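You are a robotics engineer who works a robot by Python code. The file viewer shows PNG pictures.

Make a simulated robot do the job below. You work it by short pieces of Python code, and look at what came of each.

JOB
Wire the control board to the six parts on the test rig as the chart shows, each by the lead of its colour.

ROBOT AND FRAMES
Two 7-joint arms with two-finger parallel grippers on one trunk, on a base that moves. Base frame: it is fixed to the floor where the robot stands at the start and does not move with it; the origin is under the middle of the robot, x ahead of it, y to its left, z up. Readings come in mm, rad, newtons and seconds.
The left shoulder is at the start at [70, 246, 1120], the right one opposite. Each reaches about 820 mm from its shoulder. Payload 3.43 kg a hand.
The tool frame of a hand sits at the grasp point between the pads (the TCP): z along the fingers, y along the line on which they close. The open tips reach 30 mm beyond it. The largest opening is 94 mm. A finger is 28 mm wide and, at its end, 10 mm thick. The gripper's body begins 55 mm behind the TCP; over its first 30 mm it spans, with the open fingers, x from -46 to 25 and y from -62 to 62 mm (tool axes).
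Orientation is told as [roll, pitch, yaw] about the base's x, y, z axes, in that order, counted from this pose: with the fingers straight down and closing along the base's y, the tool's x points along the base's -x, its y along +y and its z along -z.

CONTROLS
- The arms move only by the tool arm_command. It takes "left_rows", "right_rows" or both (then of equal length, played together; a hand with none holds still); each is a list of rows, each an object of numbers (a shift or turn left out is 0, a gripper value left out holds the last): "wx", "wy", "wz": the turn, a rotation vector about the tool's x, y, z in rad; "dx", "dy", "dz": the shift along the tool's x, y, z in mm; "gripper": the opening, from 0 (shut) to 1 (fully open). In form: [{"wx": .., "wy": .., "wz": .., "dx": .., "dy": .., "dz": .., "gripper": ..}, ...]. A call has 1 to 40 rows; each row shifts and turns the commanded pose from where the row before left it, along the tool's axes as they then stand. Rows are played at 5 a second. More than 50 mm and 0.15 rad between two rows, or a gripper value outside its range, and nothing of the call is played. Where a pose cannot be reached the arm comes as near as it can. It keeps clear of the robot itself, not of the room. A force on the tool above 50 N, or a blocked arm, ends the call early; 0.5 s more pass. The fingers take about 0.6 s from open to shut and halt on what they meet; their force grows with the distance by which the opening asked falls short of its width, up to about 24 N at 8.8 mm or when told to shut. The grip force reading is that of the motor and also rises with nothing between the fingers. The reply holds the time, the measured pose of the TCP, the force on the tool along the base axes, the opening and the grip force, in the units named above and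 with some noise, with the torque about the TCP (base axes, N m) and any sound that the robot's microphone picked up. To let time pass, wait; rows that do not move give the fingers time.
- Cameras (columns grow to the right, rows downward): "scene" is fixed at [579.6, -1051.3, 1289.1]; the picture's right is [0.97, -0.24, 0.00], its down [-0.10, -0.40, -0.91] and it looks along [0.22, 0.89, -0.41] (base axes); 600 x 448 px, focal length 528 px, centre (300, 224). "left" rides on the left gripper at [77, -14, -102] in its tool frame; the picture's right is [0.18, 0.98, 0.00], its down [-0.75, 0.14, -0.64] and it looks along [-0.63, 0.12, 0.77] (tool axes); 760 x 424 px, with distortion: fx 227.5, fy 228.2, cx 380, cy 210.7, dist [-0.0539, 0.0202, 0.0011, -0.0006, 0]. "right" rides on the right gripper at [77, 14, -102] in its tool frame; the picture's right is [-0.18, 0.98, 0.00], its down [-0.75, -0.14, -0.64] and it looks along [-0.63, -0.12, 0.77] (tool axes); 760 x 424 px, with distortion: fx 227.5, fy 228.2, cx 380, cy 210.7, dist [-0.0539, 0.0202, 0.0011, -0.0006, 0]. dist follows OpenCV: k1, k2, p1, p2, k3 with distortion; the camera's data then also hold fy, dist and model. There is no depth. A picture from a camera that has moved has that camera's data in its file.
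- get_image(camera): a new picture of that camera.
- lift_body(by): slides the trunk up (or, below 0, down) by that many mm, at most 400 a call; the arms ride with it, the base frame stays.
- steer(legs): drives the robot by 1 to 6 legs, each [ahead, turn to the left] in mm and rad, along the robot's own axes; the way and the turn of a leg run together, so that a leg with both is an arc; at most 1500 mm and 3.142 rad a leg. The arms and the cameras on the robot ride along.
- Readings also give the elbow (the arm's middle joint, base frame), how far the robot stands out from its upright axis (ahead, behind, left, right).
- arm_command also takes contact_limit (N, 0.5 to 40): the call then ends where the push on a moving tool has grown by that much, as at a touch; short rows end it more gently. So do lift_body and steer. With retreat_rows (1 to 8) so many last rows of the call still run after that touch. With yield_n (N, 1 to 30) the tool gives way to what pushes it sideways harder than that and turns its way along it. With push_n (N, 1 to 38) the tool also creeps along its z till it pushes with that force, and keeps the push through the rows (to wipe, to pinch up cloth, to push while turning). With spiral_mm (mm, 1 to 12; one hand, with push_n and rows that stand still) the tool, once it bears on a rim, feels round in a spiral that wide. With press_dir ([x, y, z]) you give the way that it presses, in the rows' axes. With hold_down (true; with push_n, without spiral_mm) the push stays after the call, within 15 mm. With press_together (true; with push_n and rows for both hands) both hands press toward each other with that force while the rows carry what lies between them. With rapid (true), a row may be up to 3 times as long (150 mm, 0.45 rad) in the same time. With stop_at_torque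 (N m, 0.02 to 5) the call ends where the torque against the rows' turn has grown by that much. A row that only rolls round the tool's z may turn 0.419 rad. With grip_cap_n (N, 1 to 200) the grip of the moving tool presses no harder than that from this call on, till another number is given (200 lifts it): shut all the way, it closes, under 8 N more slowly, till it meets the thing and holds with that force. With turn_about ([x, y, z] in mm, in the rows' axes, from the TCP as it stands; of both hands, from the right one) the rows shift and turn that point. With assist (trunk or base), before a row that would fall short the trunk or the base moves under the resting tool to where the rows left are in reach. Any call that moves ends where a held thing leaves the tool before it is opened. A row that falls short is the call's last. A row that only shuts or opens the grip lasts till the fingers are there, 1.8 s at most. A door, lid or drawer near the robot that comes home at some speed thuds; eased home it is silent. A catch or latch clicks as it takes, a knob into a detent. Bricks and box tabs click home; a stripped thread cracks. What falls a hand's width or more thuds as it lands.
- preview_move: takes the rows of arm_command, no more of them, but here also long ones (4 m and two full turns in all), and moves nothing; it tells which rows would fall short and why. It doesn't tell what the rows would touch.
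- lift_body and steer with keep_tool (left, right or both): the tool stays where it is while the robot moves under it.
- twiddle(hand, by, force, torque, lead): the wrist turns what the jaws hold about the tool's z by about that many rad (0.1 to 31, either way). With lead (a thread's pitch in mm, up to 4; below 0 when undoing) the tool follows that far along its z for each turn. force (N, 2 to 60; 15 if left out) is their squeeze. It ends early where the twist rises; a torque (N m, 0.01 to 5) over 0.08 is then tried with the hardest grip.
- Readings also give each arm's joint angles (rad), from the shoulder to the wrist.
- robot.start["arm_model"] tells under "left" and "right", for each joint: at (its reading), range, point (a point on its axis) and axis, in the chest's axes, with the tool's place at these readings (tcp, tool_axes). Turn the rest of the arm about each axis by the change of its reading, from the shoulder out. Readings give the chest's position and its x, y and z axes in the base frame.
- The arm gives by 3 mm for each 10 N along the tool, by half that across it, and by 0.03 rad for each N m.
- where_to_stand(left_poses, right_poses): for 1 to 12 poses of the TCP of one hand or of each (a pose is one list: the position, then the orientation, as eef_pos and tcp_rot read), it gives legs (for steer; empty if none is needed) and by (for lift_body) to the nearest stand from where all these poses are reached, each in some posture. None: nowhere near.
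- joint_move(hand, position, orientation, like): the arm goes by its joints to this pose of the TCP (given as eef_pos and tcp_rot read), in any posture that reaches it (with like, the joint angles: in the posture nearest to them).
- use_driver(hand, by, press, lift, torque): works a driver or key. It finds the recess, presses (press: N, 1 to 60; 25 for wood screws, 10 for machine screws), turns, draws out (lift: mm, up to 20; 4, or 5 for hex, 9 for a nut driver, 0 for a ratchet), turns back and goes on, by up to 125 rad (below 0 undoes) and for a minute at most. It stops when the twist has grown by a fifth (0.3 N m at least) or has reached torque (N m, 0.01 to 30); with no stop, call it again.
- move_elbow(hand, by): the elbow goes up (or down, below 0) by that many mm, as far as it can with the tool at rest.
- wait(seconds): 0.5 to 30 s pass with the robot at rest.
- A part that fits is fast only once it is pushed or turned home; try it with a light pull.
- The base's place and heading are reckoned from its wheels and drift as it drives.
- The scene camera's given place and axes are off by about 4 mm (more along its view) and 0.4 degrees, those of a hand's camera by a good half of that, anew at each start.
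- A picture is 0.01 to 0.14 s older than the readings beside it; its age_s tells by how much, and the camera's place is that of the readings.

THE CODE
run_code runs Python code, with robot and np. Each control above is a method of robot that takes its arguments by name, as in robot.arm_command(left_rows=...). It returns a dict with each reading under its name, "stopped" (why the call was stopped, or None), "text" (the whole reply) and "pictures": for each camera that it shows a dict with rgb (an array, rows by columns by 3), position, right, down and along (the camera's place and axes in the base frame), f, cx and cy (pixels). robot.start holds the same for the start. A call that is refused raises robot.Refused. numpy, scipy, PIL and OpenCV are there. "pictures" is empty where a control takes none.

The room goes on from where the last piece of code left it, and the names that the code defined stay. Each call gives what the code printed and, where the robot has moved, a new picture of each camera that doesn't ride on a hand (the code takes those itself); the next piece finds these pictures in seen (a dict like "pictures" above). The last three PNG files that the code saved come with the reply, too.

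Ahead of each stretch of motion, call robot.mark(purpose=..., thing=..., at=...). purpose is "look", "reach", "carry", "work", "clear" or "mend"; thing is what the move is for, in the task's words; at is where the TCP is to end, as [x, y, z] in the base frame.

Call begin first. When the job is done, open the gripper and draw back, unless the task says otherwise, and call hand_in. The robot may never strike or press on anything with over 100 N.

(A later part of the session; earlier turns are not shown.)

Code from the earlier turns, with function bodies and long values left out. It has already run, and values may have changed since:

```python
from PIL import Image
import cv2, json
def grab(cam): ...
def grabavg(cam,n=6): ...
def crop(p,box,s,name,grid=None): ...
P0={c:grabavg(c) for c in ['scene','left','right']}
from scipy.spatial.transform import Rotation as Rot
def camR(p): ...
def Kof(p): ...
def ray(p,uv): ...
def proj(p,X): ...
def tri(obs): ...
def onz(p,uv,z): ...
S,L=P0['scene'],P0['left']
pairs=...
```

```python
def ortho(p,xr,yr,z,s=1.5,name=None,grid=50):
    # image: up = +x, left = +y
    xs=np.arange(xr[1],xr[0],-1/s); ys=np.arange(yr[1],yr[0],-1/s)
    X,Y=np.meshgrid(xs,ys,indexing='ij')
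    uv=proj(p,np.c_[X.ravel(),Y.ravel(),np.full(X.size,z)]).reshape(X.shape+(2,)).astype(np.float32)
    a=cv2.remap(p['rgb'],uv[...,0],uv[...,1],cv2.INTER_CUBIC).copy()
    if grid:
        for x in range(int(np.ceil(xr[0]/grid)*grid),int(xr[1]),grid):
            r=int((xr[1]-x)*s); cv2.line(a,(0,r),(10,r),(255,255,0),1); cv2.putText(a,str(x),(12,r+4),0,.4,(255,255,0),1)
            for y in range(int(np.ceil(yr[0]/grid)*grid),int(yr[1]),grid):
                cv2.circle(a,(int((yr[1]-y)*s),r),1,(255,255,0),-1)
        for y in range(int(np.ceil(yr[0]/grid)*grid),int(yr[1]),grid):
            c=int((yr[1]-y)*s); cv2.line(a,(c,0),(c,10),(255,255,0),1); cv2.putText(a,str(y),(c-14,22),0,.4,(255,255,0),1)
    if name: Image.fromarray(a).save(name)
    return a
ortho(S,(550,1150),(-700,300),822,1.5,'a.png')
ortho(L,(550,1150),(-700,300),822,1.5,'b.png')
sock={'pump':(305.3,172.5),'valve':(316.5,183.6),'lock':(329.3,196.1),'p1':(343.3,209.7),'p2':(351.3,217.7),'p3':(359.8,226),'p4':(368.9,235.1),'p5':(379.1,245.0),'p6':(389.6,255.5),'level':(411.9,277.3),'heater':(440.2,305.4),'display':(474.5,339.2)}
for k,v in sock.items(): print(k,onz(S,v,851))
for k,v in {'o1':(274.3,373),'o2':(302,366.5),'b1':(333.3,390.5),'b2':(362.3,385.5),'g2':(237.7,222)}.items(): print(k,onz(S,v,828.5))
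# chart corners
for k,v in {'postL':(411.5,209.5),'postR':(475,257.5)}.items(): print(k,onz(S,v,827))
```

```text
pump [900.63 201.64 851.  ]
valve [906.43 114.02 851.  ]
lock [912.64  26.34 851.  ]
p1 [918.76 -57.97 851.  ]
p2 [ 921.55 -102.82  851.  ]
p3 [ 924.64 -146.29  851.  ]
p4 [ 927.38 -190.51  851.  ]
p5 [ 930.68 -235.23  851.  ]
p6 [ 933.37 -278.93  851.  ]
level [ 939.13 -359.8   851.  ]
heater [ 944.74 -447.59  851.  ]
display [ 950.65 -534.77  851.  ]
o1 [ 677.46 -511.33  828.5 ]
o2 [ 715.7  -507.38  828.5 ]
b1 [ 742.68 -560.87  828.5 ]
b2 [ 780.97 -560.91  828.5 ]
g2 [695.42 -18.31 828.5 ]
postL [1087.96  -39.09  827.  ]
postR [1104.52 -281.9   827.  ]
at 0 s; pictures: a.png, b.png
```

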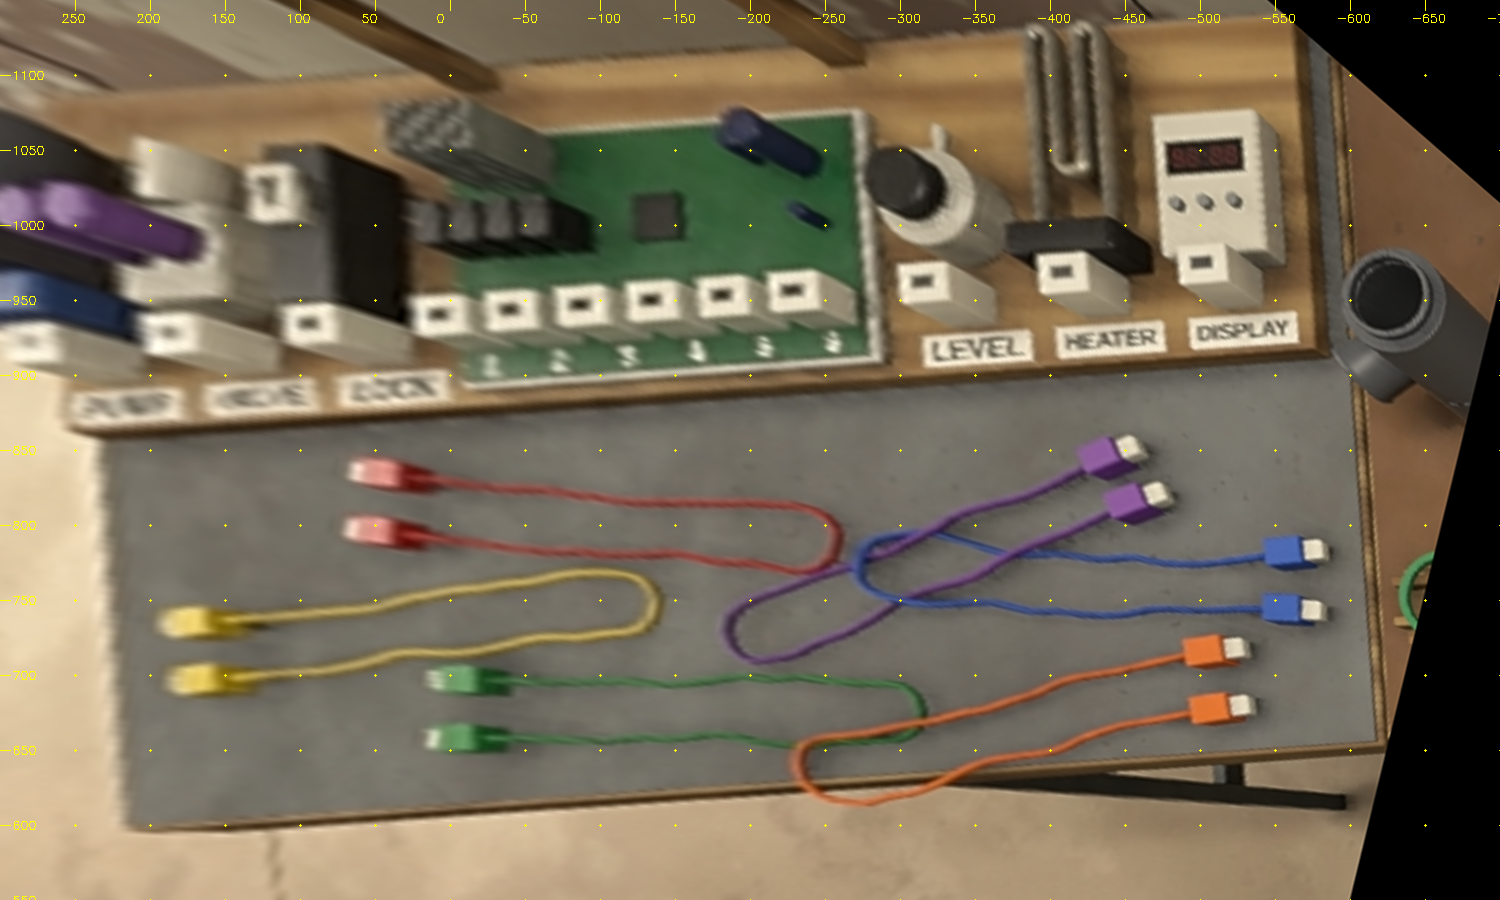

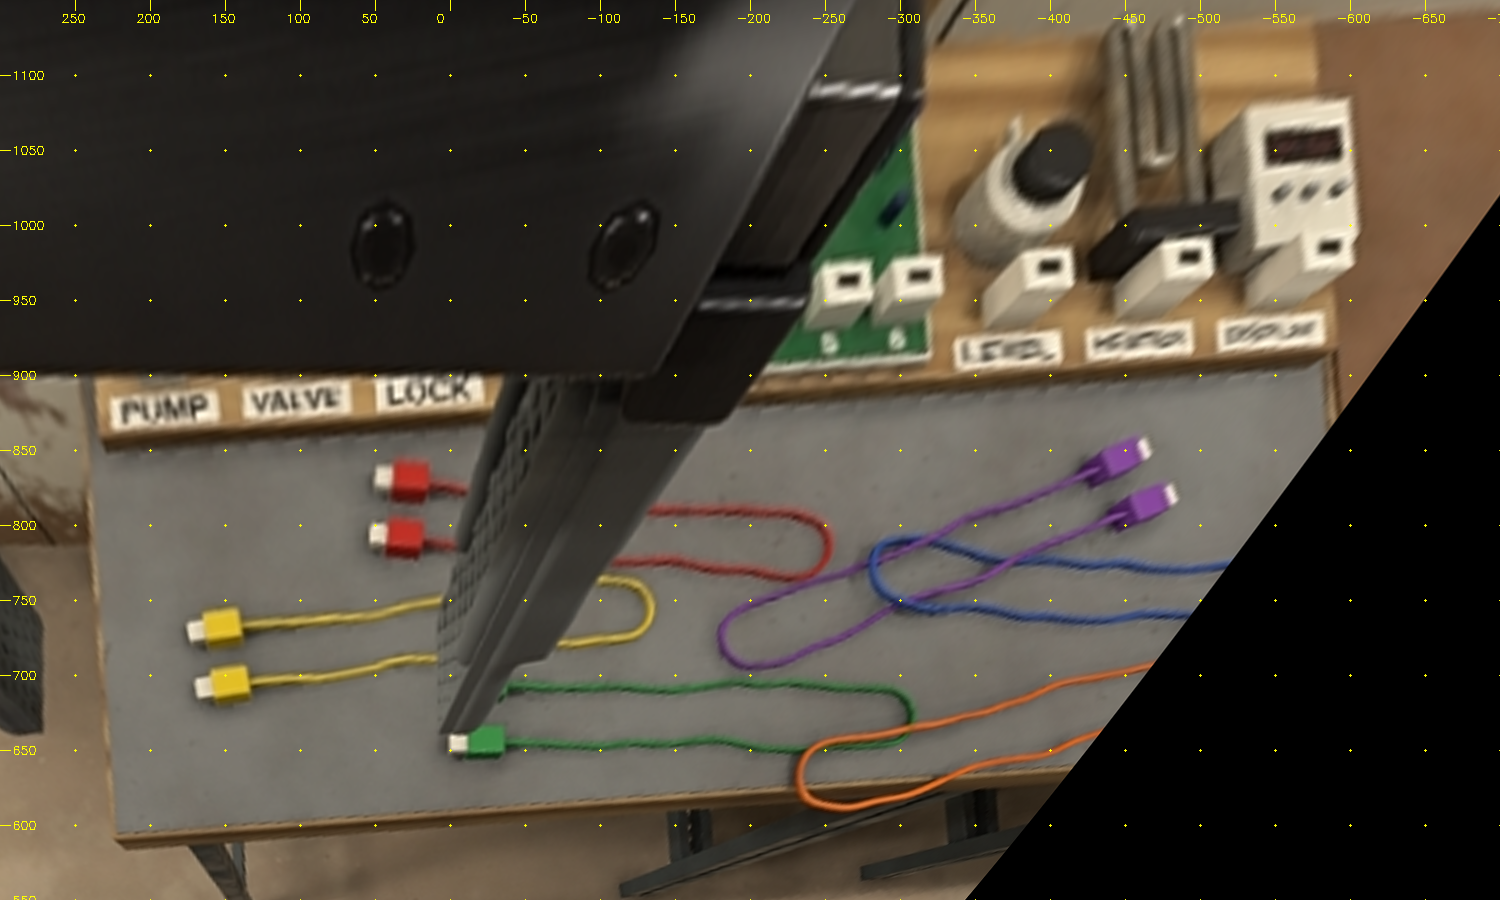

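```python
R0=np.diag([-1.,1,-1])
def Rof(rpy): return Rot.from_euler('xyz',rpy).as_matrix()@R0
def rpyof(R): return Rot.from_matrix(R@R0.T).as_euler('xyz')
st=robot.start
def planeimg(p,o,u,v,ur,vr,s,name=None,grid=10):
    # columns along u, rows along v
    us=np.arange(ur[0],ur[1],1/s); vs=np.arange(vr[0],vr[1],1/s)
    V,U=np.meshgrid(vs,us,indexing='ij')
    X=np.array(o)[None]+U.reshape(-1,1)*np.array(u)+V.reshape(-1,1)*np.array(v)
    uv=proj(p,X).reshape(U.shape+(2,)).astype(np.float32)
    a=cv2.remap(p['rgb'],uv[...,0],uv[...,1],cv2.INTER_CUBIC).copy()
    if grid:
        for x in np.arange(np.ceil(ur[0]/grid)*grid,ur[1],grid):
            c=int(round((x-ur[0])*s)); cv2.putText(a,'%g'%x,(c-8,12),0,.4,(255,255,0),1)
            for y in np.arange(np.ceil(vr[0]/grid)*grid,vr[1],grid):
                cv2.circle(a,(c,int(round((y-vr[0])*s))),1,(255,255,0),-1)
        for y in np.arange(np.ceil(vr[0]/grid)*grid,vr[1],grid):
            cv2.putText(a,'%g'%y,(2,int(round((y-vr[0])*s))+4),0,.4,(255,255,0),1)
    if name: Image.fromarray(a).save(name)
    return a
ims=[]
for h in ['left','right']:
    T=np.array(st[h+'_eef_pos']);R=Rof(st[h+'_tcp_rot'])
    p=dict(P0[h]); p['rgb']=(255*(p['rgb']/255.)**.6).astype(np.uint8)
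    print(h,R.T@(p['position']-T),'\n',np.round(R.T@camR(p),4).tolist())
    for sy in(-47,47):
        ims.append(planeimg(p,T+R[:,1]*sy,R[:,0],R[:,2],(-30,30),(-50,45),6))
Image.fromarray(np.hstack(ims)).save('a.png')
crop(P0['scene'],(90,0,200,120),8,'b.png',10)
crop(P0['scene'],(0,0,80,130),8,'c.png',10)
```

```text
left [  78.11  -14.72 -101.9 ] 
 [[0.1837, -0.7538, -0.6308], [0.983, 0.1404, 0.1185], [-0.0008, -0.6419, 0.7668]]
right [  77.85   16.33 -100.86] 
 [[-0.1856, -0.7534, -0.6308], [0.9826, -0.1424, -0.1191], [-0.0001, -0.6419, 0.7668]]
at 0 s; pictures: a.png, b.png, c.png
```

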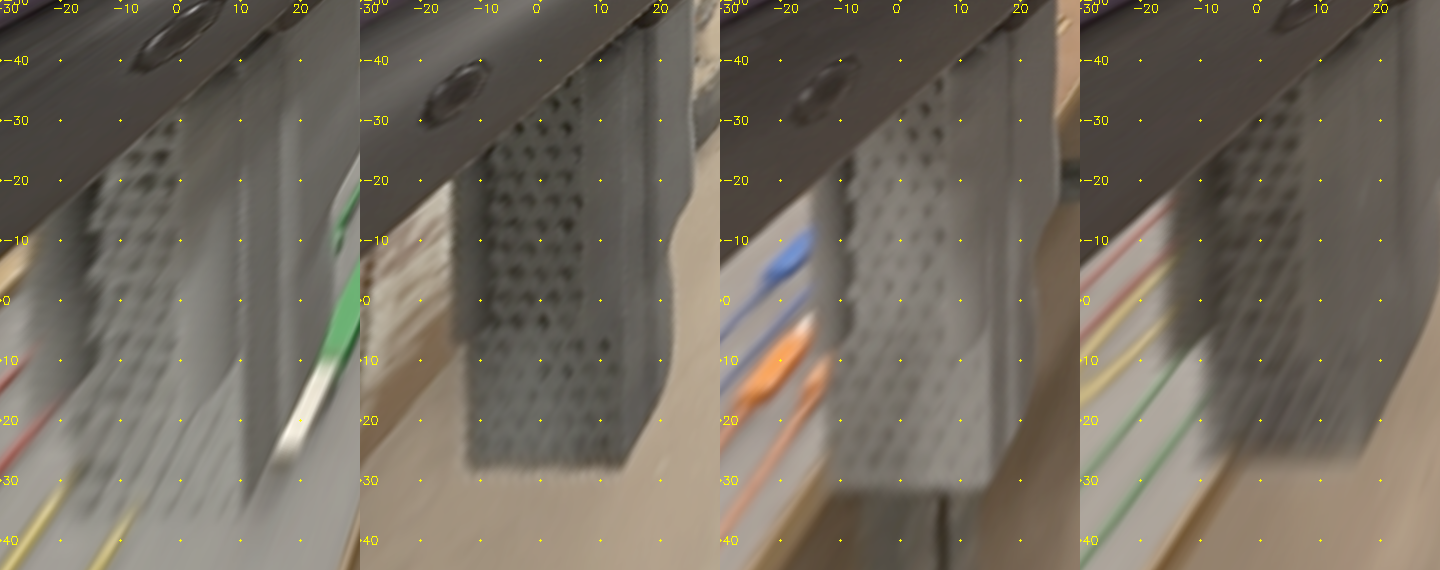

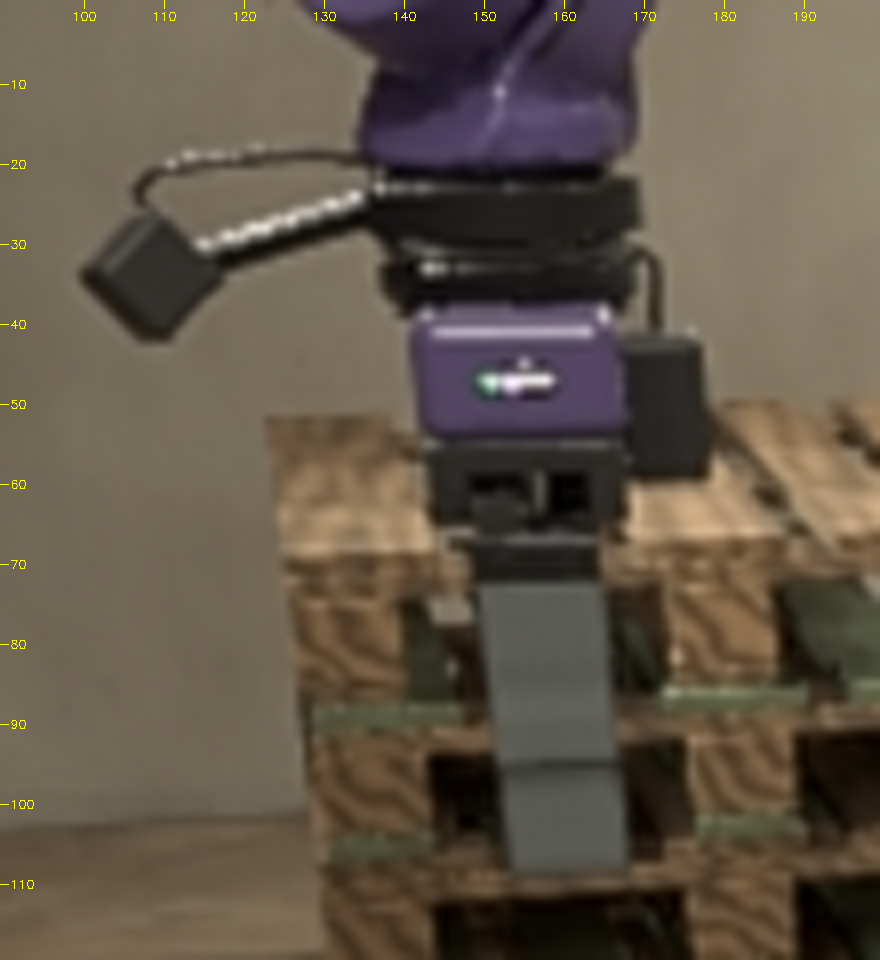

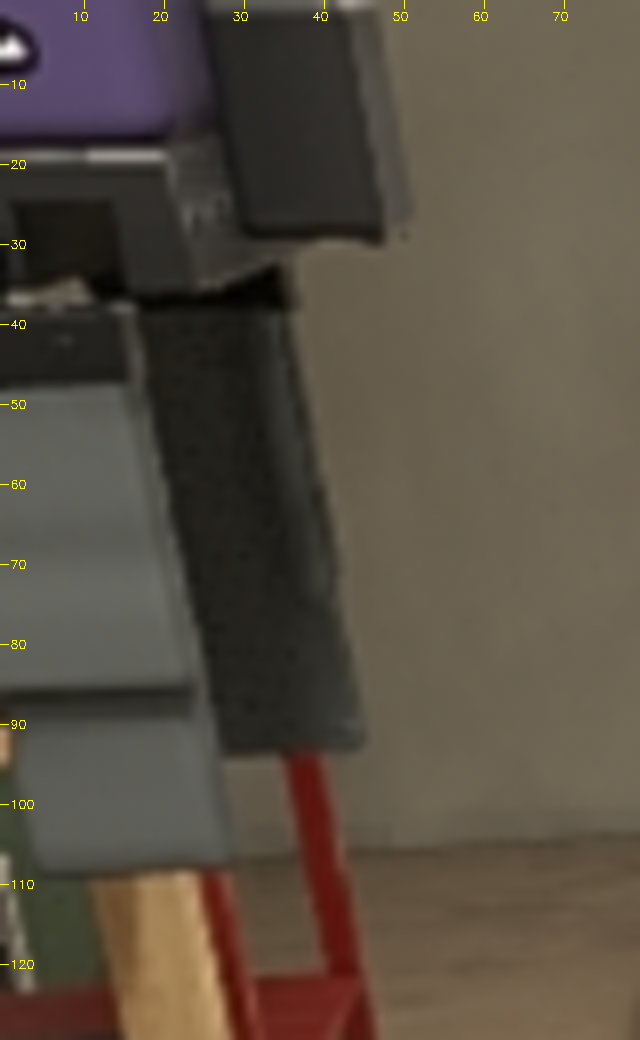

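```python
ims=[]
for h in ['left','right']:
    T=np.array(st[h+'_eef_pos']);R=Rof(st[h+'_tcp_rot'])
    p=dict(P0[h]); p['rgb']=(255*(p['rgb']/255.)**.6).astype(np.uint8)
    ims.append(planeimg(p,T+R[:,0]*14,R[:,1],R[:,2],(-80,80),(-50,40),8))
Image.fromarray(np.vstack(ims)).save('a.png')
# chart corners through scene+left
crop(P0['scene'],(380,50,580,270),5,'b.png',10)
crop(P0['left'],(50,270,250,424),6,'c.png',10)
```

```text
at 0 s; pictures: a.png, b.png, c.png
```

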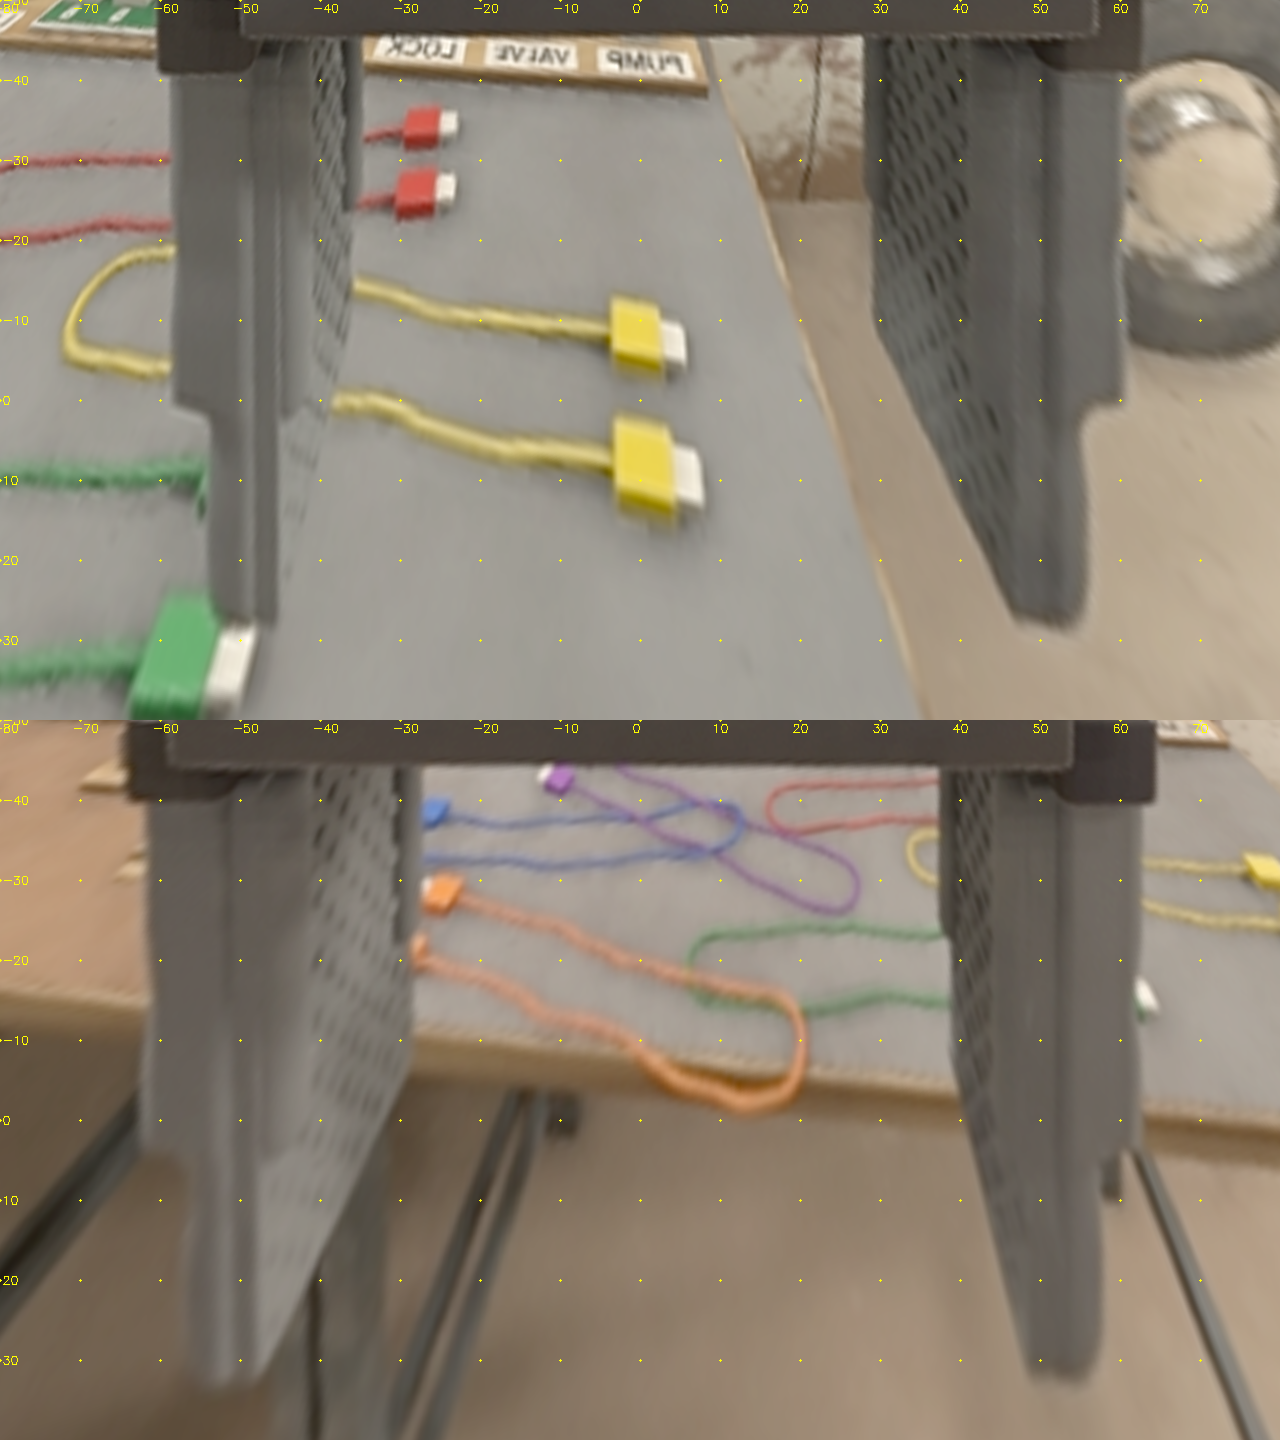

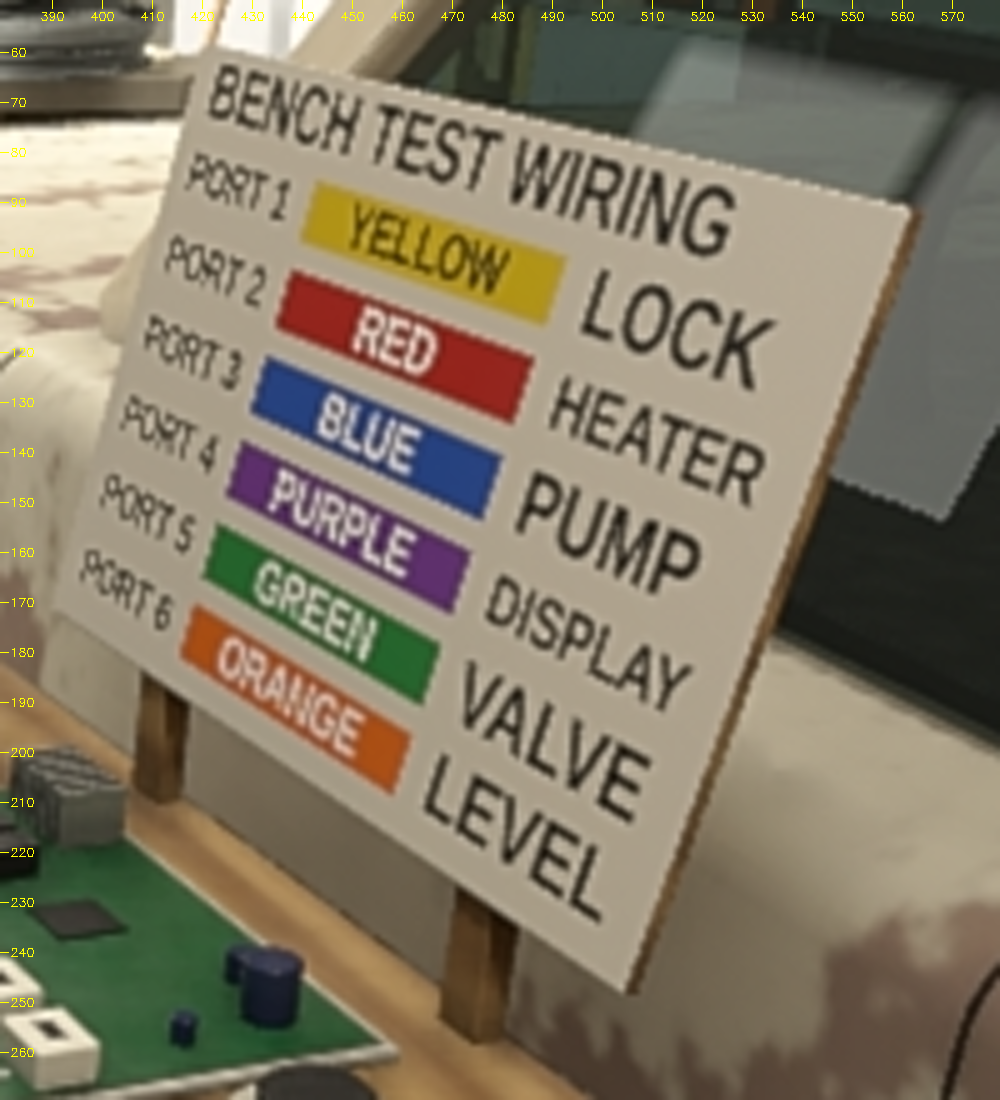

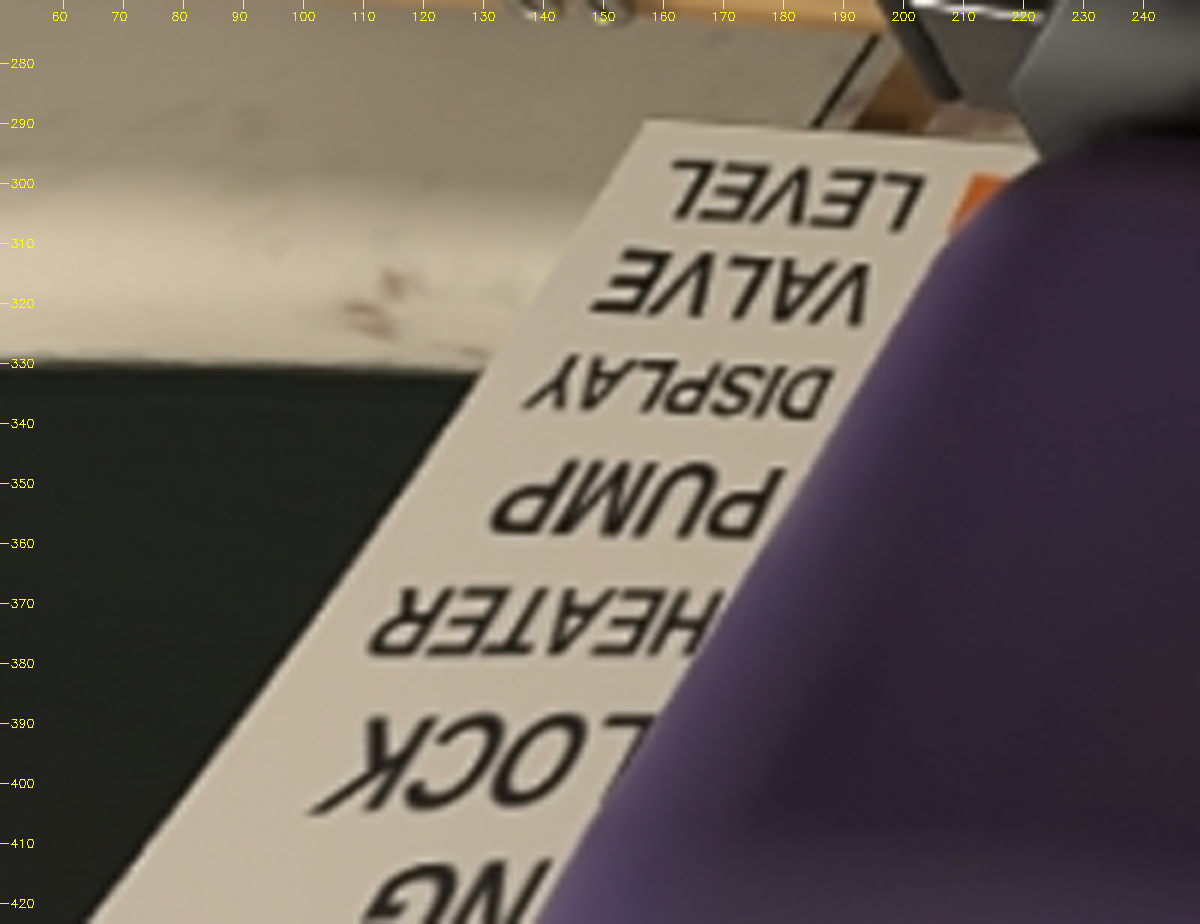

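```python
AM=robot.start['arm_model']
def rodr(w,t):
    K=np.array([[0,-w[2],w[1]],[w[2],0,-w[0]],[-w[1],w[0],0]]); return np.eye(3)+np.sin(t)*K+(1-np.cos(t))*K@K
ARM={}
for h in AM:
    m=AM[h]; ax=np.array(m['axis']); ax/=np.linalg.norm(ax,axis=1)[:,None]
    u,s,vt=np.linalg.svd(np.array(m['tool_axes']).T)
    ARM[h]=dict(at=np.array(m['at']),rg=np.array(m['range']),pt=np.array(m['point']),ax=ax,tcp=np.array(m['tcp']),R=u@vt)
def fk(h,q,full=False):
    m=ARM[h];R=np.eye(3);t=np.zeros(3);pts=[];axs=[]
    for i in range(7):
        pts.append(R@m['pt'][i]+t);axs.append(R@m['ax'][i])
        Ri=rodr(m['ax'][i],q[i]-m['at'][i]);ti=m['pt'][i]-Ri@m['pt'][i]
        t=R@ti+t;R=R@Ri
    T=R@m['tcp']+t;Rt=R@m['R']
    return (T,Rt,np.array(pts),np.array(axs)) if full else (T,Rt)
def ik(h,T,R,q0,it=60,null=0.0):
    m=ARM[h];q=np.array(q0,float);lo=m['rg'][:,0]+.03;hi=m['rg'][:,1]-.03
    for k in range(it):
        t,r,pts,axs=fk(h,q,True)
        e=np.r_[(T-t)/300,Rot.from_matrix(R@r.T).as_rotvec()]
        if np.linalg.norm(e)<1e-4 and k>2*(null>0):break
        J=np.vstack([np.cross(axs,t-pts).T/300,axs.T])
        Ji=J.T@np.linalg.inv(J@J.T+1e-3*np.eye(6))
        dq=Ji@e
        if null and k<3:
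            g=-(((q-(lo+hi)/2)/((hi-lo)/2))**5)*null; dq+=(np.eye(7)-Ji@J)@g
        n=np.abs(dq).max()
        if n>.3:dq*=.3/n
        q=np.clip(q+dq,lo,hi)
    t,r=fk(h,q);return q,np.linalg.norm(T-t),np.linalg.norm(Rot.from_matrix(R@r.T).as_rotvec())
PHI=np.radians(35);ZT=817.
Z=np.array([0,0,1.])
def toolR(a,n,phi=None):
    phi=PHI if phi is None else phi
    x=n*np.cos(phi)+a*np.sin(phi);z=a*np.cos(phi)-n*np.sin(phi);return np.array([x,np.cross(z,x),z]).T
def grip_pose(F,a,n,a0=-15.,n0=-5.,phi=None):
    # F: centre of the plug body's front face
    R=toolR(a,n,phi);c=F+a*a0+n*n0
    return c-(-14*R[:,0]+30*R[:,2]),R
def dirv(deg): return np.array([np.cos(np.radians(deg)),np.sin(np.radians(deg)),0])
RIG=3.9
socks={k:onz(S,v,851)+np.array([-2,-2,0]) for k,v in sock.items()}
plugs={'y1':((693,145),97),'y2':((730,150),97),'r1':((790,30),85),'r2':((828,27),85),'g1':((655,-22),90),'g2':((693,-20),90),'u1':((812,-457),-65),'u2':((842,-440),-65),'b1':((742,-561),-90),'b2':((781,-561),-88),'o1':((677,-511),-83),'o2':((716,-507),-83)}
poses={}
for k,(c,d) in plugs.items(): poses[k]=grip_pose(np.r_[c,ZT+6]+12*dirv(d),dirv(d),Z)
for k,c in socks.items(): poses[k]=grip_pose(c,-Z,-dirv(RIG))
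def tochest(T,R,b):
    Rb=rodr(Z,b[2]);return Rb.T@(T-np.array([b[0],b[1],b[3]])),Rb.T@R
def wristdist(h,T,R,b):
    t,r=tochest(T,R,b);return np.linalg.norm(t-190*r[:,2]-ARM[h]['pt'][1])
for h in ARM:
    m=ARM[h];print(h,np.linalg.norm(m['pt'][3]-m['pt'][1]),np.linalg.norm(m['pt'][5]-m['pt'][3]), 'max',max(np.linalg.norm(fk(h,np.r_[m['at'][:3],e,m['at'][4:]],True)[2][5]-m['pt'][1]) for e in np.linspace(.04,1,30)))
for b in [(280,-230,0,1120),(280,-200,0.07,1120),(260,-200,0,1080)]:
    print(b)
    for h in ARM: print(h,{k:int(wristdist(h,*v,b)) for k,v in poses.items()})
for z in (200,300,400): print(z,onz(S,(80,445),z),onz(S,(18,405),z))
def P6(T,R): return [float(x) for x in np.r_[T,rpyof(R)]]
r=robot.where_to_stand(left_poses=[P6(*poses[k]) for k in ['y1','y2','g1','g2','b1','b2','pump','valve','lock','p1','p3','p5']],right_poses=[P6(*poses[k]) for k in ['r1','r2','u1','u2','o1','o2','p2','p4','p6','level','heater','display']])
print(r['text'])
```

```text
left 290.99859106188126 335.7869860491916 max 626.7679059670586
right 291.0093641105042 335.8155743857036 max 626.807018319052
(280, -230, 0, 1120)
left {'y1': 402, 'y2': 435, 'r1': 483, 'r2': 517, 'g1': 407, 'g2': 435, 'u1': 525, 'u2': 538, 'b1': 585, 'b2': 607, 'o1': 495, 'o2': 517, 'pump': 458, 'valve': 438, 'lock': 436, 'p1': 450, 'p2': 463, 'p3': 480, 'p4': 500, 'p5': 524, 'p6': 549, 'level': 602, 'heater': 666, 'display': 735}
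right {'y1': 599, 'y2': 626, 'r1': 563, 'r2': 591, 'g1': 444, 'g2': 473, 'u1': 457, 'u2': 489, 'b1': 434, 'b2': 464, 'o1': 373, 'o2': 407, 'pump': 790, 'valve': 721, 'lock': 657, 'p1': 601, 'p2': 573, 'p3': 549, 'p4': 527, 'p5': 508, 'p6': 493, 'level': 474, 'heater': 468, 'display': 478}
(280, -200, 0.07, 1120)
left {'y1': 423, 'y2': 456, 'r1': 510, 'r2': 544, 'g1': 438, 'g2': 466, 'u1': 559, 'u2': 571, 'b1': 620, 'b2': 642, 'o1': 530, 'o2': 552, 'pump': 463, 'valve': 450, 'lock': 454, 'p1': 474, 'p2': 490, 'p3': 509, 'p4': 531, 'p5': 556, 'p6': 583, 'level': 638, 'heater': 703, 'display': 772}
right {'y1': 563, 'y2': 590, 'r1': 530, 'r2': 558, 'g1': 411, 'g2': 440, 'u1': 430, 'u2': 461, 'b1': 413, 'b2': 443, 'o1': 348, 'o2': 382, 'pump': 751, 'valve': 682, 'lock': 619, 'p1': 564, 'p2': 538, 'p3': 515, 'p4': 495, 'p5': 478, 'p6': 464, 'level': 450, 'heater': 451, 'display': 468}
(260, -200, 0, 1080)
left {'y1': 411, 'y2': 445, 'r1': 499, 'r2': 534, 'g1': 424, 'g2': 453, 'u1': 548, 'u2': 561, 'b1': 610, 'b2': 632, 'o1': 518, 'o2': 540, 'pump': 461, 'valve': 447, 'lock': 451, 'p1': 470, 'p2': 486, 'p3': 505, 'p4': 526, 'p5': 552, 'p6': 578, 'level': 633, 'heater': 698, 'display': 767}
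right {'y1': 580, 'y2': 609, 'r1': 551, 'r2': 581, 'g1': 428, 'g2': 458, 'u1': 451, 'u2': 484, 'b1': 434, 'b2': 465, 'o1': 365, 'o2': 401, 'pump': 773, 'valve': 706, 'lock': 644, 'p1': 592, 'p2': 566, 'p3': 545, 'p4': 525, 'p5': 509, 'p6': 496, 'level': 482, 'heater': 482, 'display': 498}
200 [265.24  70.29 200.  ] [ 74.6  264.74 200.  ]
300 [294.1  -32.69 300.  ] [120.97 143.9  300.  ]
400 [ 322.96 -135.68  400.  ] [167.34  23.06 400.  ]
legs: [[0.0, -0.464], [503.1, 0.0], [0.0, 0.464]]
by: 0.0
at 0 s; pictures: scene
```

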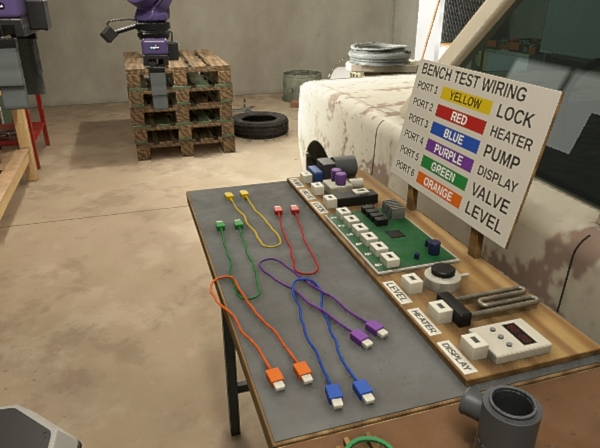

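```python
from scipy.spatial.transform import Slerp
def interp(T0,R0_,T1,R1,n):
    rv=Rot.from_matrix(R1@R0_.T).as_rotvec()
    return [(T0+(T1-T0)*s,Rot.from_rotvec(rv*s).as_matrix()@R0_) for s in np.linspace(0,1,n+1)[1:]]
def track(h,q,path,b):
    worst=0;mm=9
    for T,R in path:
        t,r=tochest(T,R,b);q,e,er=ik(h,t,r,q,null=.3);worst=max(worst,e+100*er)
        rg=ARM[h]['rg'];mm=min(mm,np.min(np.minimum(q-rg[:,0],rg[:,1]-q)))
    return q,worst,mm
def up(p,d): return (p[0]+Z*d,p[1])
b=(330,-225,0,1120)
for h,seq in [('right',['u1','display','u2','p4','r2','p2','r1','heater','o2','level','o1','p6']),('left',['b1','p3','b2','pump','y2','lock','y1','p1','g2','valve','g1','p5'])]:
    q=ARM[h]['at'].copy();t,r=fk(h,q);cur=(t+np.array([b[0],b[1],b[3]]),r)
    for k in seq:
        p=poses[k];path=interp(*cur,*up(p,80),20)+interp(*up(p,80),*p,3)
        q,w,mm=track(h,q,path,b);el=fk(h,q,True)[2][3]+np.array([b[0],b[1],b[3]])
        print(h,k,q,'err %.1f margin %.2f'%(w,mm),el.round())
        cur=up(p,80);q,w,mm=track(h,q,interp(*p,*cur,3),b)
```

```text
right u1 [ 2.    0.14  0.61  1.9  -1.21 -1.82  0.22] err 0.0 margin 0.19 [ 672. -496. 1219.]
right display [ 1.9   1.09  0.95  1.82 -1.77 -0.88  1.12] err 0.0 margin 0.53 [ 552. -717. 1153.]
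right u2 [ 1.96  0.1   0.64  1.76 -1.19 -1.83  0.14] err 0.0 margin 0.50 [ 677. -483. 1208.]
right p4 [ 1.88  0.11  1.    1.57 -1.63 -1.12  1.91] err 0.0 margin 0.51 [ 681. -478. 1193.]
right r2 [ 1.61 -0.11  0.99  1.2  -0.11 -0.28  1.95] err 0.0 margin 0.29 [ 685. -414. 1115.]
right p2 [ 1.76 -0.13  1.11  1.3  -1.57 -1.25  1.9 ] err 0.0 margin 0.18 [ 681. -408. 1160.]
right r1 [ 1.66 -0.1   0.97  1.36 -0.11 -0.13  1.93] err 0.0 margin 0.30 [ 686. -417. 1130.]
right heater [ 2.24  0.6   0.47  1.87 -1.83 -0.6   1.58] err 0.0 margin 0.33 [ 610. -623. 1252.]
right o2 [ 2.08  0.19  0.53  2.1  -0.99 -1.82  0.5 ] err 0.0 margin 0.31 [ 663. -510. 1239.]
right level [ 1.91  0.63  0.94  1.85 -1.82 -1.02  1.69] err 0.0 margin 0.34 [ 639. -623. 1186.]
right o1 [ 2.09  0.2   0.53  2.22 -1.   -1.83  0.62] err 0.0 margin 0.17 [ 661. -514. 1241.]
right p6 [ 1.91  0.38  0.96  1.75 -1.74 -1.07  1.84] err 0.0 margin 0.22 [ 668. -556. 1196.]
left b1 [ 1.65 -0.37  0.94  1.15  0.04 -0.19  1.9 ] err 0.1 margin 0.03 [ 662. -106. 1123.]
left p3 [ 2.1   0.24  0.74  1.79 -1.66 -0.95  2.04] err 0.0 margin 0.08 [ 658.   72. 1245.]
left b2 [ 1.57 -0.37  0.98  0.99 -0.16 -0.29  2.09] err 0.0 margin 0.03 [ 661. -106. 1103.]
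left pump [ 2.22  1.4   0.64  1.9  -1.77 -0.89  0.99] err 0.0 margin 0.14 [ 467.  304. 1141.]
left y2 [ 2.11  0.43  0.39  1.99 -1.02 -1.82  0.4 ] err 0.0 margin 0.41 [ 644.  132. 1233.]
left lock [ 1.94  0.98  0.91  2.01 -1.89 -1.09  1.65] err 0.0 margin 0.44 [ 575.  249. 1168.]
left y1 [ 2.14  0.43  0.37  2.12 -1.03 -1.82  0.5 ] err 0.0 margin 0.28 [ 640.  133. 1240.]
left p1 [ 1.94  0.69  0.91  1.94 -1.83 -1.13  1.87] err 0.0 margin 0.31 [ 629.  187. 1189.]
left g2 [ 2.01  0.02  0.68  1.95 -0.69 -1.93  0.65] err 0.0 margin 0.42 [ 672.    8. 1222.]
left valve [ 1.9   1.26  0.96  2.   -1.88 -1.03  1.33] err 0.0 margin 0.44 [ 512.  289. 1141.]
left g1 [ 2.01  0.01  0.71  2.06 -0.67 -1.93  0.76] err 0.0 margin 0.34 [ 672.    6. 1223.]
left p5 [ 1.9   0.1   0.97  1.57 -1.58 -1.19  2.04] err 0.0 margin 0.39 [ 680.   26. 1197.]
at 0 s; pictures: none, as the robot has not moved
```

```python
Rr=P0['right']
print('feet L',[onz(L,uv,0).round() for uv in [(397,80),(222,62),(95,45)]])
print('feet R',[onz(Rr,uv,0).round() for uv in [(481,91),(333,130),(254,152),(183,173)]])
print('feet S',onz(S,(236,435),0))
for b in [(330,-225,0,1120),(340,-250,0,1120),(340,-260,0,1100),(320,-250,0,1080),(340,-270,0.05,1120)]:
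    out=[]
    for h,seq in [('right',['p4','r1','heater','display','o1']),('left',['p3','b2','pump','y1','g1'])]:
        q=ARM[h]['at'].copy();t,r=fk(h,q);cur=(t+np.array([b[0],b[1],b[3]]),r)
        for k in seq:
            p=poses[k];q,w,mm=track(h,q,interp(*cur,*up(p,80),15)+interp(*up(p,80),*p,3),b)
            out.append('%s %.0f %.2f q2=%.2f q4=%.2f'%(k,w,mm,q[1],q[3]));cur=up(p,80)
    print(b,out)
```

```text
feet L [array([665., 215.,   0.]), array([ 732., -581.,    0.]), array([  772., -1094.,     0.])]
feet R [array([672., 210.,  -0.]), array([ 733., -608.,    0.]), array([  770., -1128.,     0.]), array([  813., -1678.,     0.])]
feet S [679.5  201.96   0.  ]
(330, -225, 0, 1120) ['p4 0 0.22 q2=0.15 q4=1.57', 'r1 0 0.30 q2=-0.10 q4=1.36', 'heater 0 0.36 q2=0.58 q4=1.87', 'display 0 0.50 q2=1.07 q4=1.82', 'o1 0 0.17 q2=0.21 q4=2.22', 'p3 0 0.40 q2=0.23 q4=1.79', 'b2 0 0.03 q2=-0.37 q4=0.99', 'pump 0 0.18 q2=1.38 q4=1.90', 'y1 0 0.28 q2=0.47 q4=2.12', 'g1 0 0.26 q2=-0.00 q4=2.06']
(340, -250, 0, 1120) ['p4 0 0.22 q2=0.08 q4=1.54', 'r1 0 0.22 q2=-0.18 q4=1.30', 'heater 0 0.28 q2=0.53 q4=1.91', 'display 0 0.50 q2=1.05 q4=1.88', 'o1 0 0.19 q2=0.14 q4=2.21', 'p3 0 0.39 q2=0.32 q4=1.88', 'b2 0 0.12 q2=-0.28 q4=1.17', 'pump 9 0.03 q2=0.84 q4=1.89', 'y1 0 0.07 q2=0.18 q4=2.17', 'g1 0 0.20 q2=0.04 q4=2.14']
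(340, -260, 0, 1100) ['p4 0 0.22 q2=0.06 q4=1.52', 'r1 0 0.19 q2=-0.21 q4=1.30', 'heater 0 0.26 q2=0.58 q4=1.92', 'display 0 0.54 q2=1.06 q4=1.90', 'o1 0 0.19 q2=0.14 q4=2.23', 'p3 0 0.39 q2=0.39 q4=1.91', 'b2 0 0.16 q2=-0.24 q4=1.25', 'pump 0 0.18 q2=1.53 q4=1.89', 'y1 0 0.21 q2=0.63 q4=2.20', 'g1 0 0.17 q2=0.08 q4=2.20']
(320, -250, 0, 1080) ['p4 0 0.22 q2=0.08 q4=1.48', 'r1 0 0.22 q2=-0.18 q4=1.28', 'heater 0 0.29 q2=0.65 q4=1.85', 'display 0 0.60 q2=1.04 q4=1.82', 'o1 0 0.22 q2=0.19 q4=2.22', 'p3 0 0.39 q2=0.35 q4=1.82', 'b2 0 0.13 q2=-0.28 q4=1.15', 'pump 0 0.26 q2=1.45 q4=1.84', 'y1 0 0.28 q2=0.58 q4=2.16', 'g1 0 0.24 q2=0.08 q4=2.15']
(340, -270, 0.05, 1120) ['p4 0 0.17 q2=0.08 q4=1.54', 'r1 0 0.21 q2=-0.19 q4=1.29', 'heater 0 0.27 q2=0.49 q4=1.95', 'display 0 0.44 q2=1.10 q4=1.94', 'o1 0 0.18 q2=0.14 q4=2.21', 'p3 0 0.38 q2=0.32 q4=1.85', 'b2 0 0.13 q2=-0.27 q4=1.19', 'pump 0 0.26 q2=1.38 q4=1.81', 'y1 0 0.27 q2=0.57 q4=2.13', 'g1 0 0.22 q2=0.05 q4=2.14']
at 0 s; pictures: none, as the robot has not moved
```

```python
r=robot.get_image(camera='left');print(r['text']);print(r.keys())
ang=np.arctan2(-250,325);d=np.hypot(250,325)
robot.mark(purpose='reach',thing='purple lead',at=[714,-526,1180])
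r=robot.steer(legs=[[0,float(ang)],[float(d),0],[0,float(-ang)]])
print(r['text'])
```

```text
taken
dict_keys(['stopped', 'text', 'taken', 'pictures'])
time_s: 6.5
left_eef_pos: [878.8, -134.8, 1091.1]
left_tcp_rot: [0.001, -0.001, 0.006]
left_wrist_force: [-0.5, -0.1, -0.1]
left_torque: [0.01, 0.04, -0.02]
left_finger_gap: 94.1
left_finger_force: 0.1
left_joint angles: [2.576, -0.037, 0.358, 1.319, 0.279, -1.522, 0.817]
left_elbow: [571.5, -20.6, 1348.5]
right_eef_pos: [714.1, -521.7, 1180.5]
right_tcp_rot: [-0.001, -0.001, 0.006]
right_wrist_force: [0.5, -0.6, 0.5]
right_torque: [-0.02, 0.01, 0.02]
right_finger_gap: 93.9
right_finger_force: 0.1
right_joint angles: [2.943, 0.958, 0.731, 1.927, -0.08, -2.159, 1.463]
right_elbow: [452.2, -721.3, 1294.7]
trunk travel left (down, up): [-700.0, 140.0]
robot x, y, heading: [323.7, -251.9, 0.007]
stands out: [617.0, 272.0, 309.0, 551.0]
chest position: [323.4, -249.2, 1120.5]
chest axes: [[1.0, 0.0063, -0.0002], [-0.0063, 1.0, -0.0002], [0.0002, 0.0002, 1.0]]
at 6 s; pictures: scene
```

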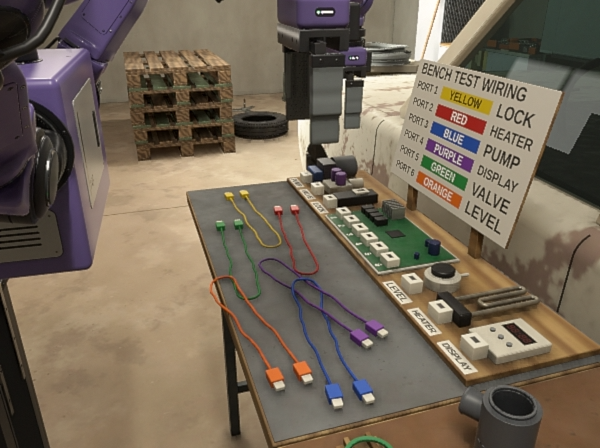

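```python
last=r
for h in ['left','right']:
    ps=[grab(h) for i in range(10)]
    print(h,np.std([p['position'] for p in ps],0),np.std([p['along'] for p in ps],0)*1000)
P1={c:grabavg(c,10) for c in ['scene','left','right']}
for h in ['left','right']:
    crop(P1[h],(0,0,760,424),2,h+'.png',20)
```

```text
left [0. 0. 0.] [0. 0. 0.]
right [0. 0. 0.] [0. 0. 0.]
at 6 s; pictures: left.png, right.png
```

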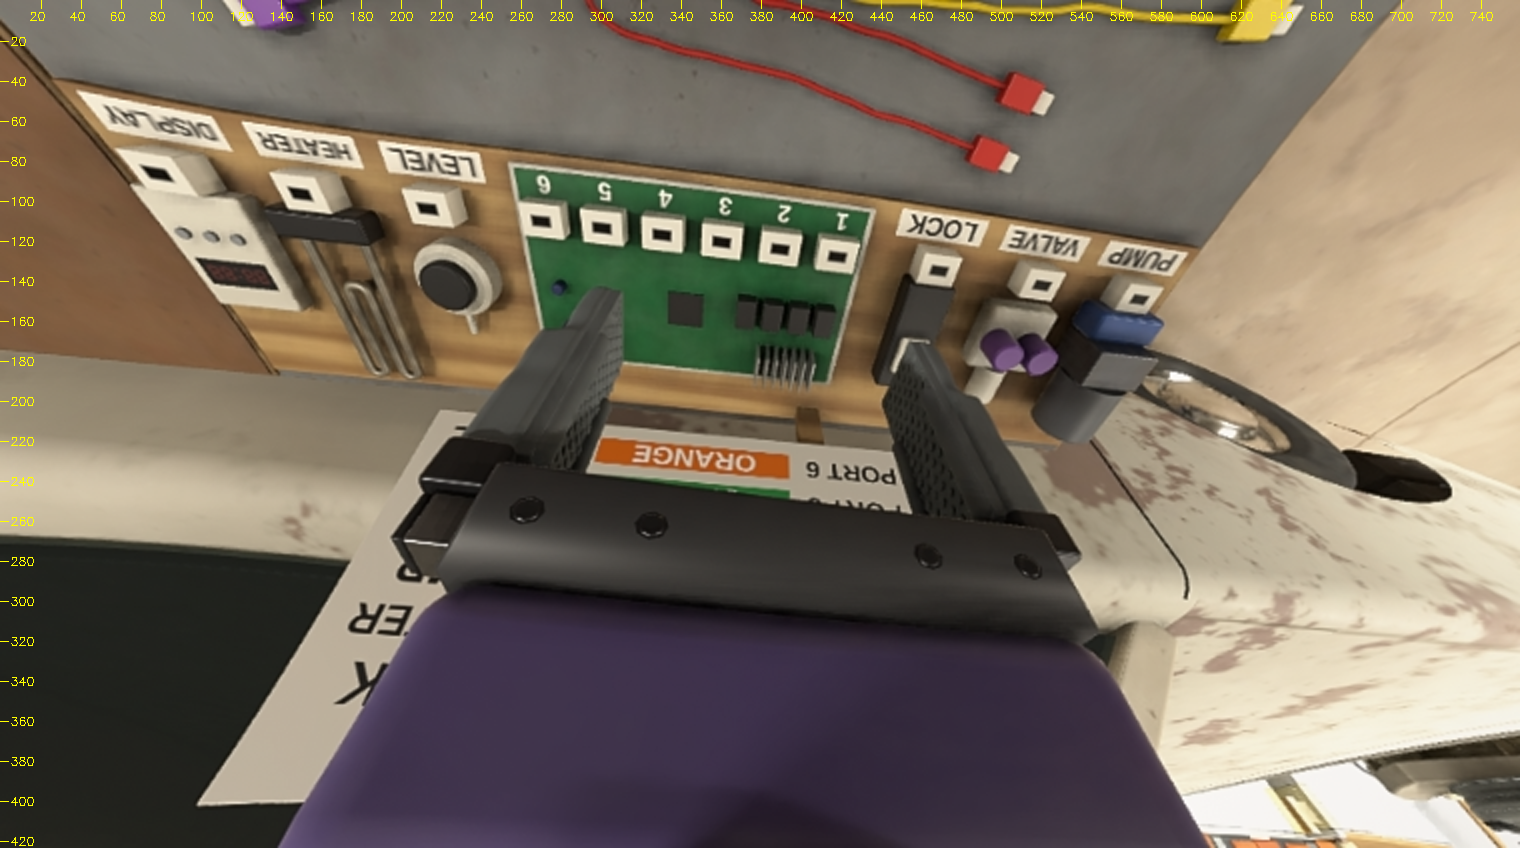

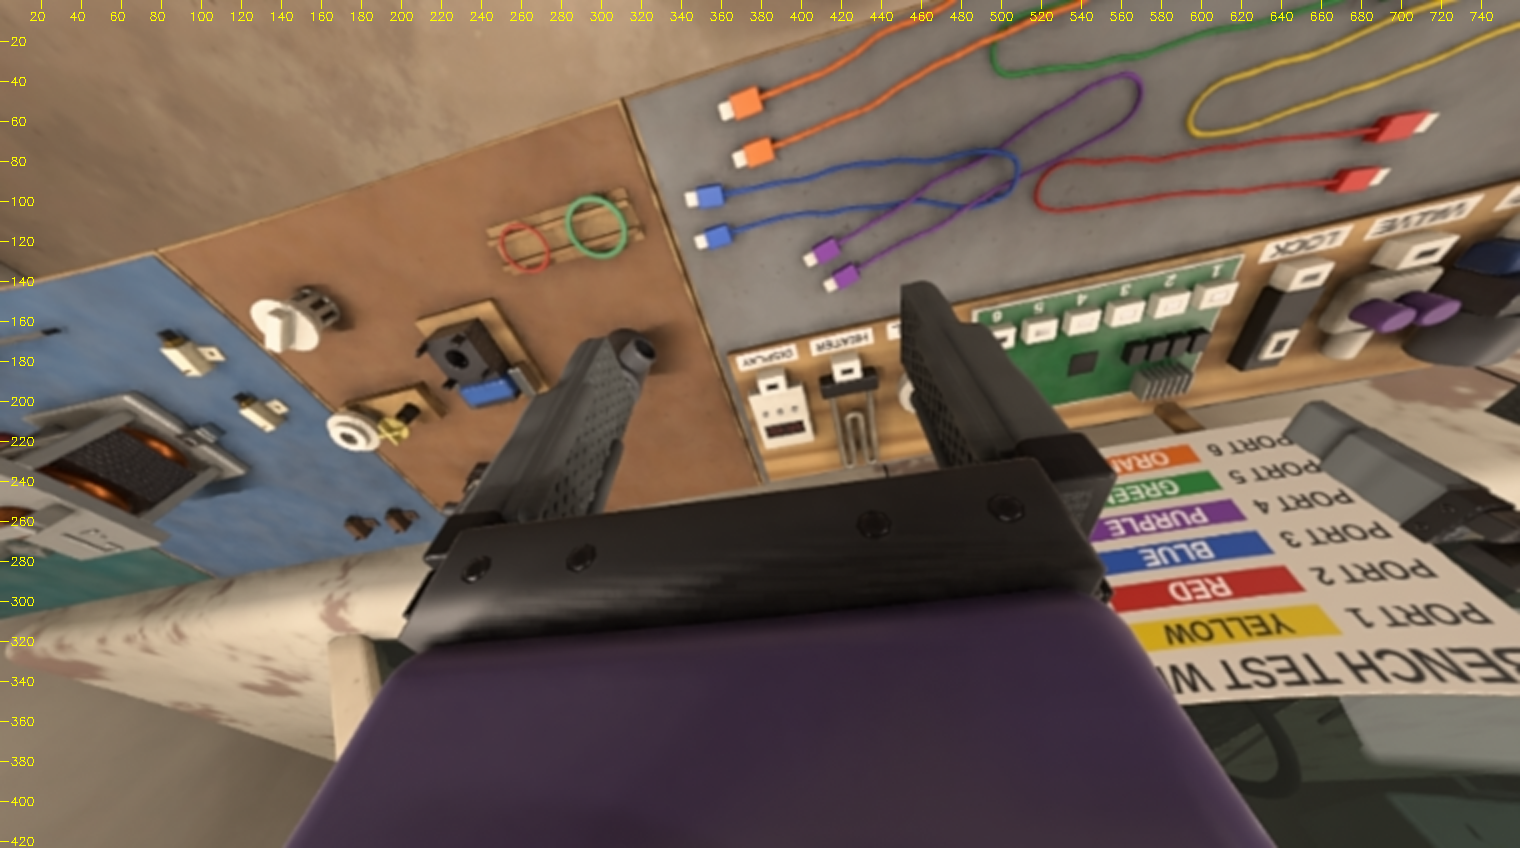

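```python
ex=dirv(RIG);ey=dirv(RIG+90)
names=['pump','valve','lock','p1','p2','p3','p4','p5','p6','level','heater','display']
rows=[]
for p in [P1['left'],P1['right'],P1['scene']]:
    ims=[planeimg(p,socks[k],-ey,-ex,(-24,24),(-24,24),5,grid=10) for k in names]
    rows+= [np.hstack(ims[:6]),np.hstack(ims[6:])]
Image.fromarray(np.vstack(rows)).save('a.png')
for h in ['left','right']:
    T=np.array(last[h+'_eef_pos']);R=Rof(last[h+'_tcp_rot']);p=P1[h]
    print(h,R.T@(p['position']-T),'\n',np.round(R.T@camR(p),4).tolist())
```

```text
left [  77.39  -15.43 -102.09] 
 [[0.1863, -0.7548, -0.629], [0.9825, 0.143, 0.1194], [-0.0002, -0.6402, 0.7682]]
right [  77.02   13.56 -101.89] 
 [[-0.1841, -0.7533, -0.6314], [0.9829, -0.1424, -0.1167], [-0.002, -0.6421, 0.7666]]
at 6 s; pictures: a.png
```

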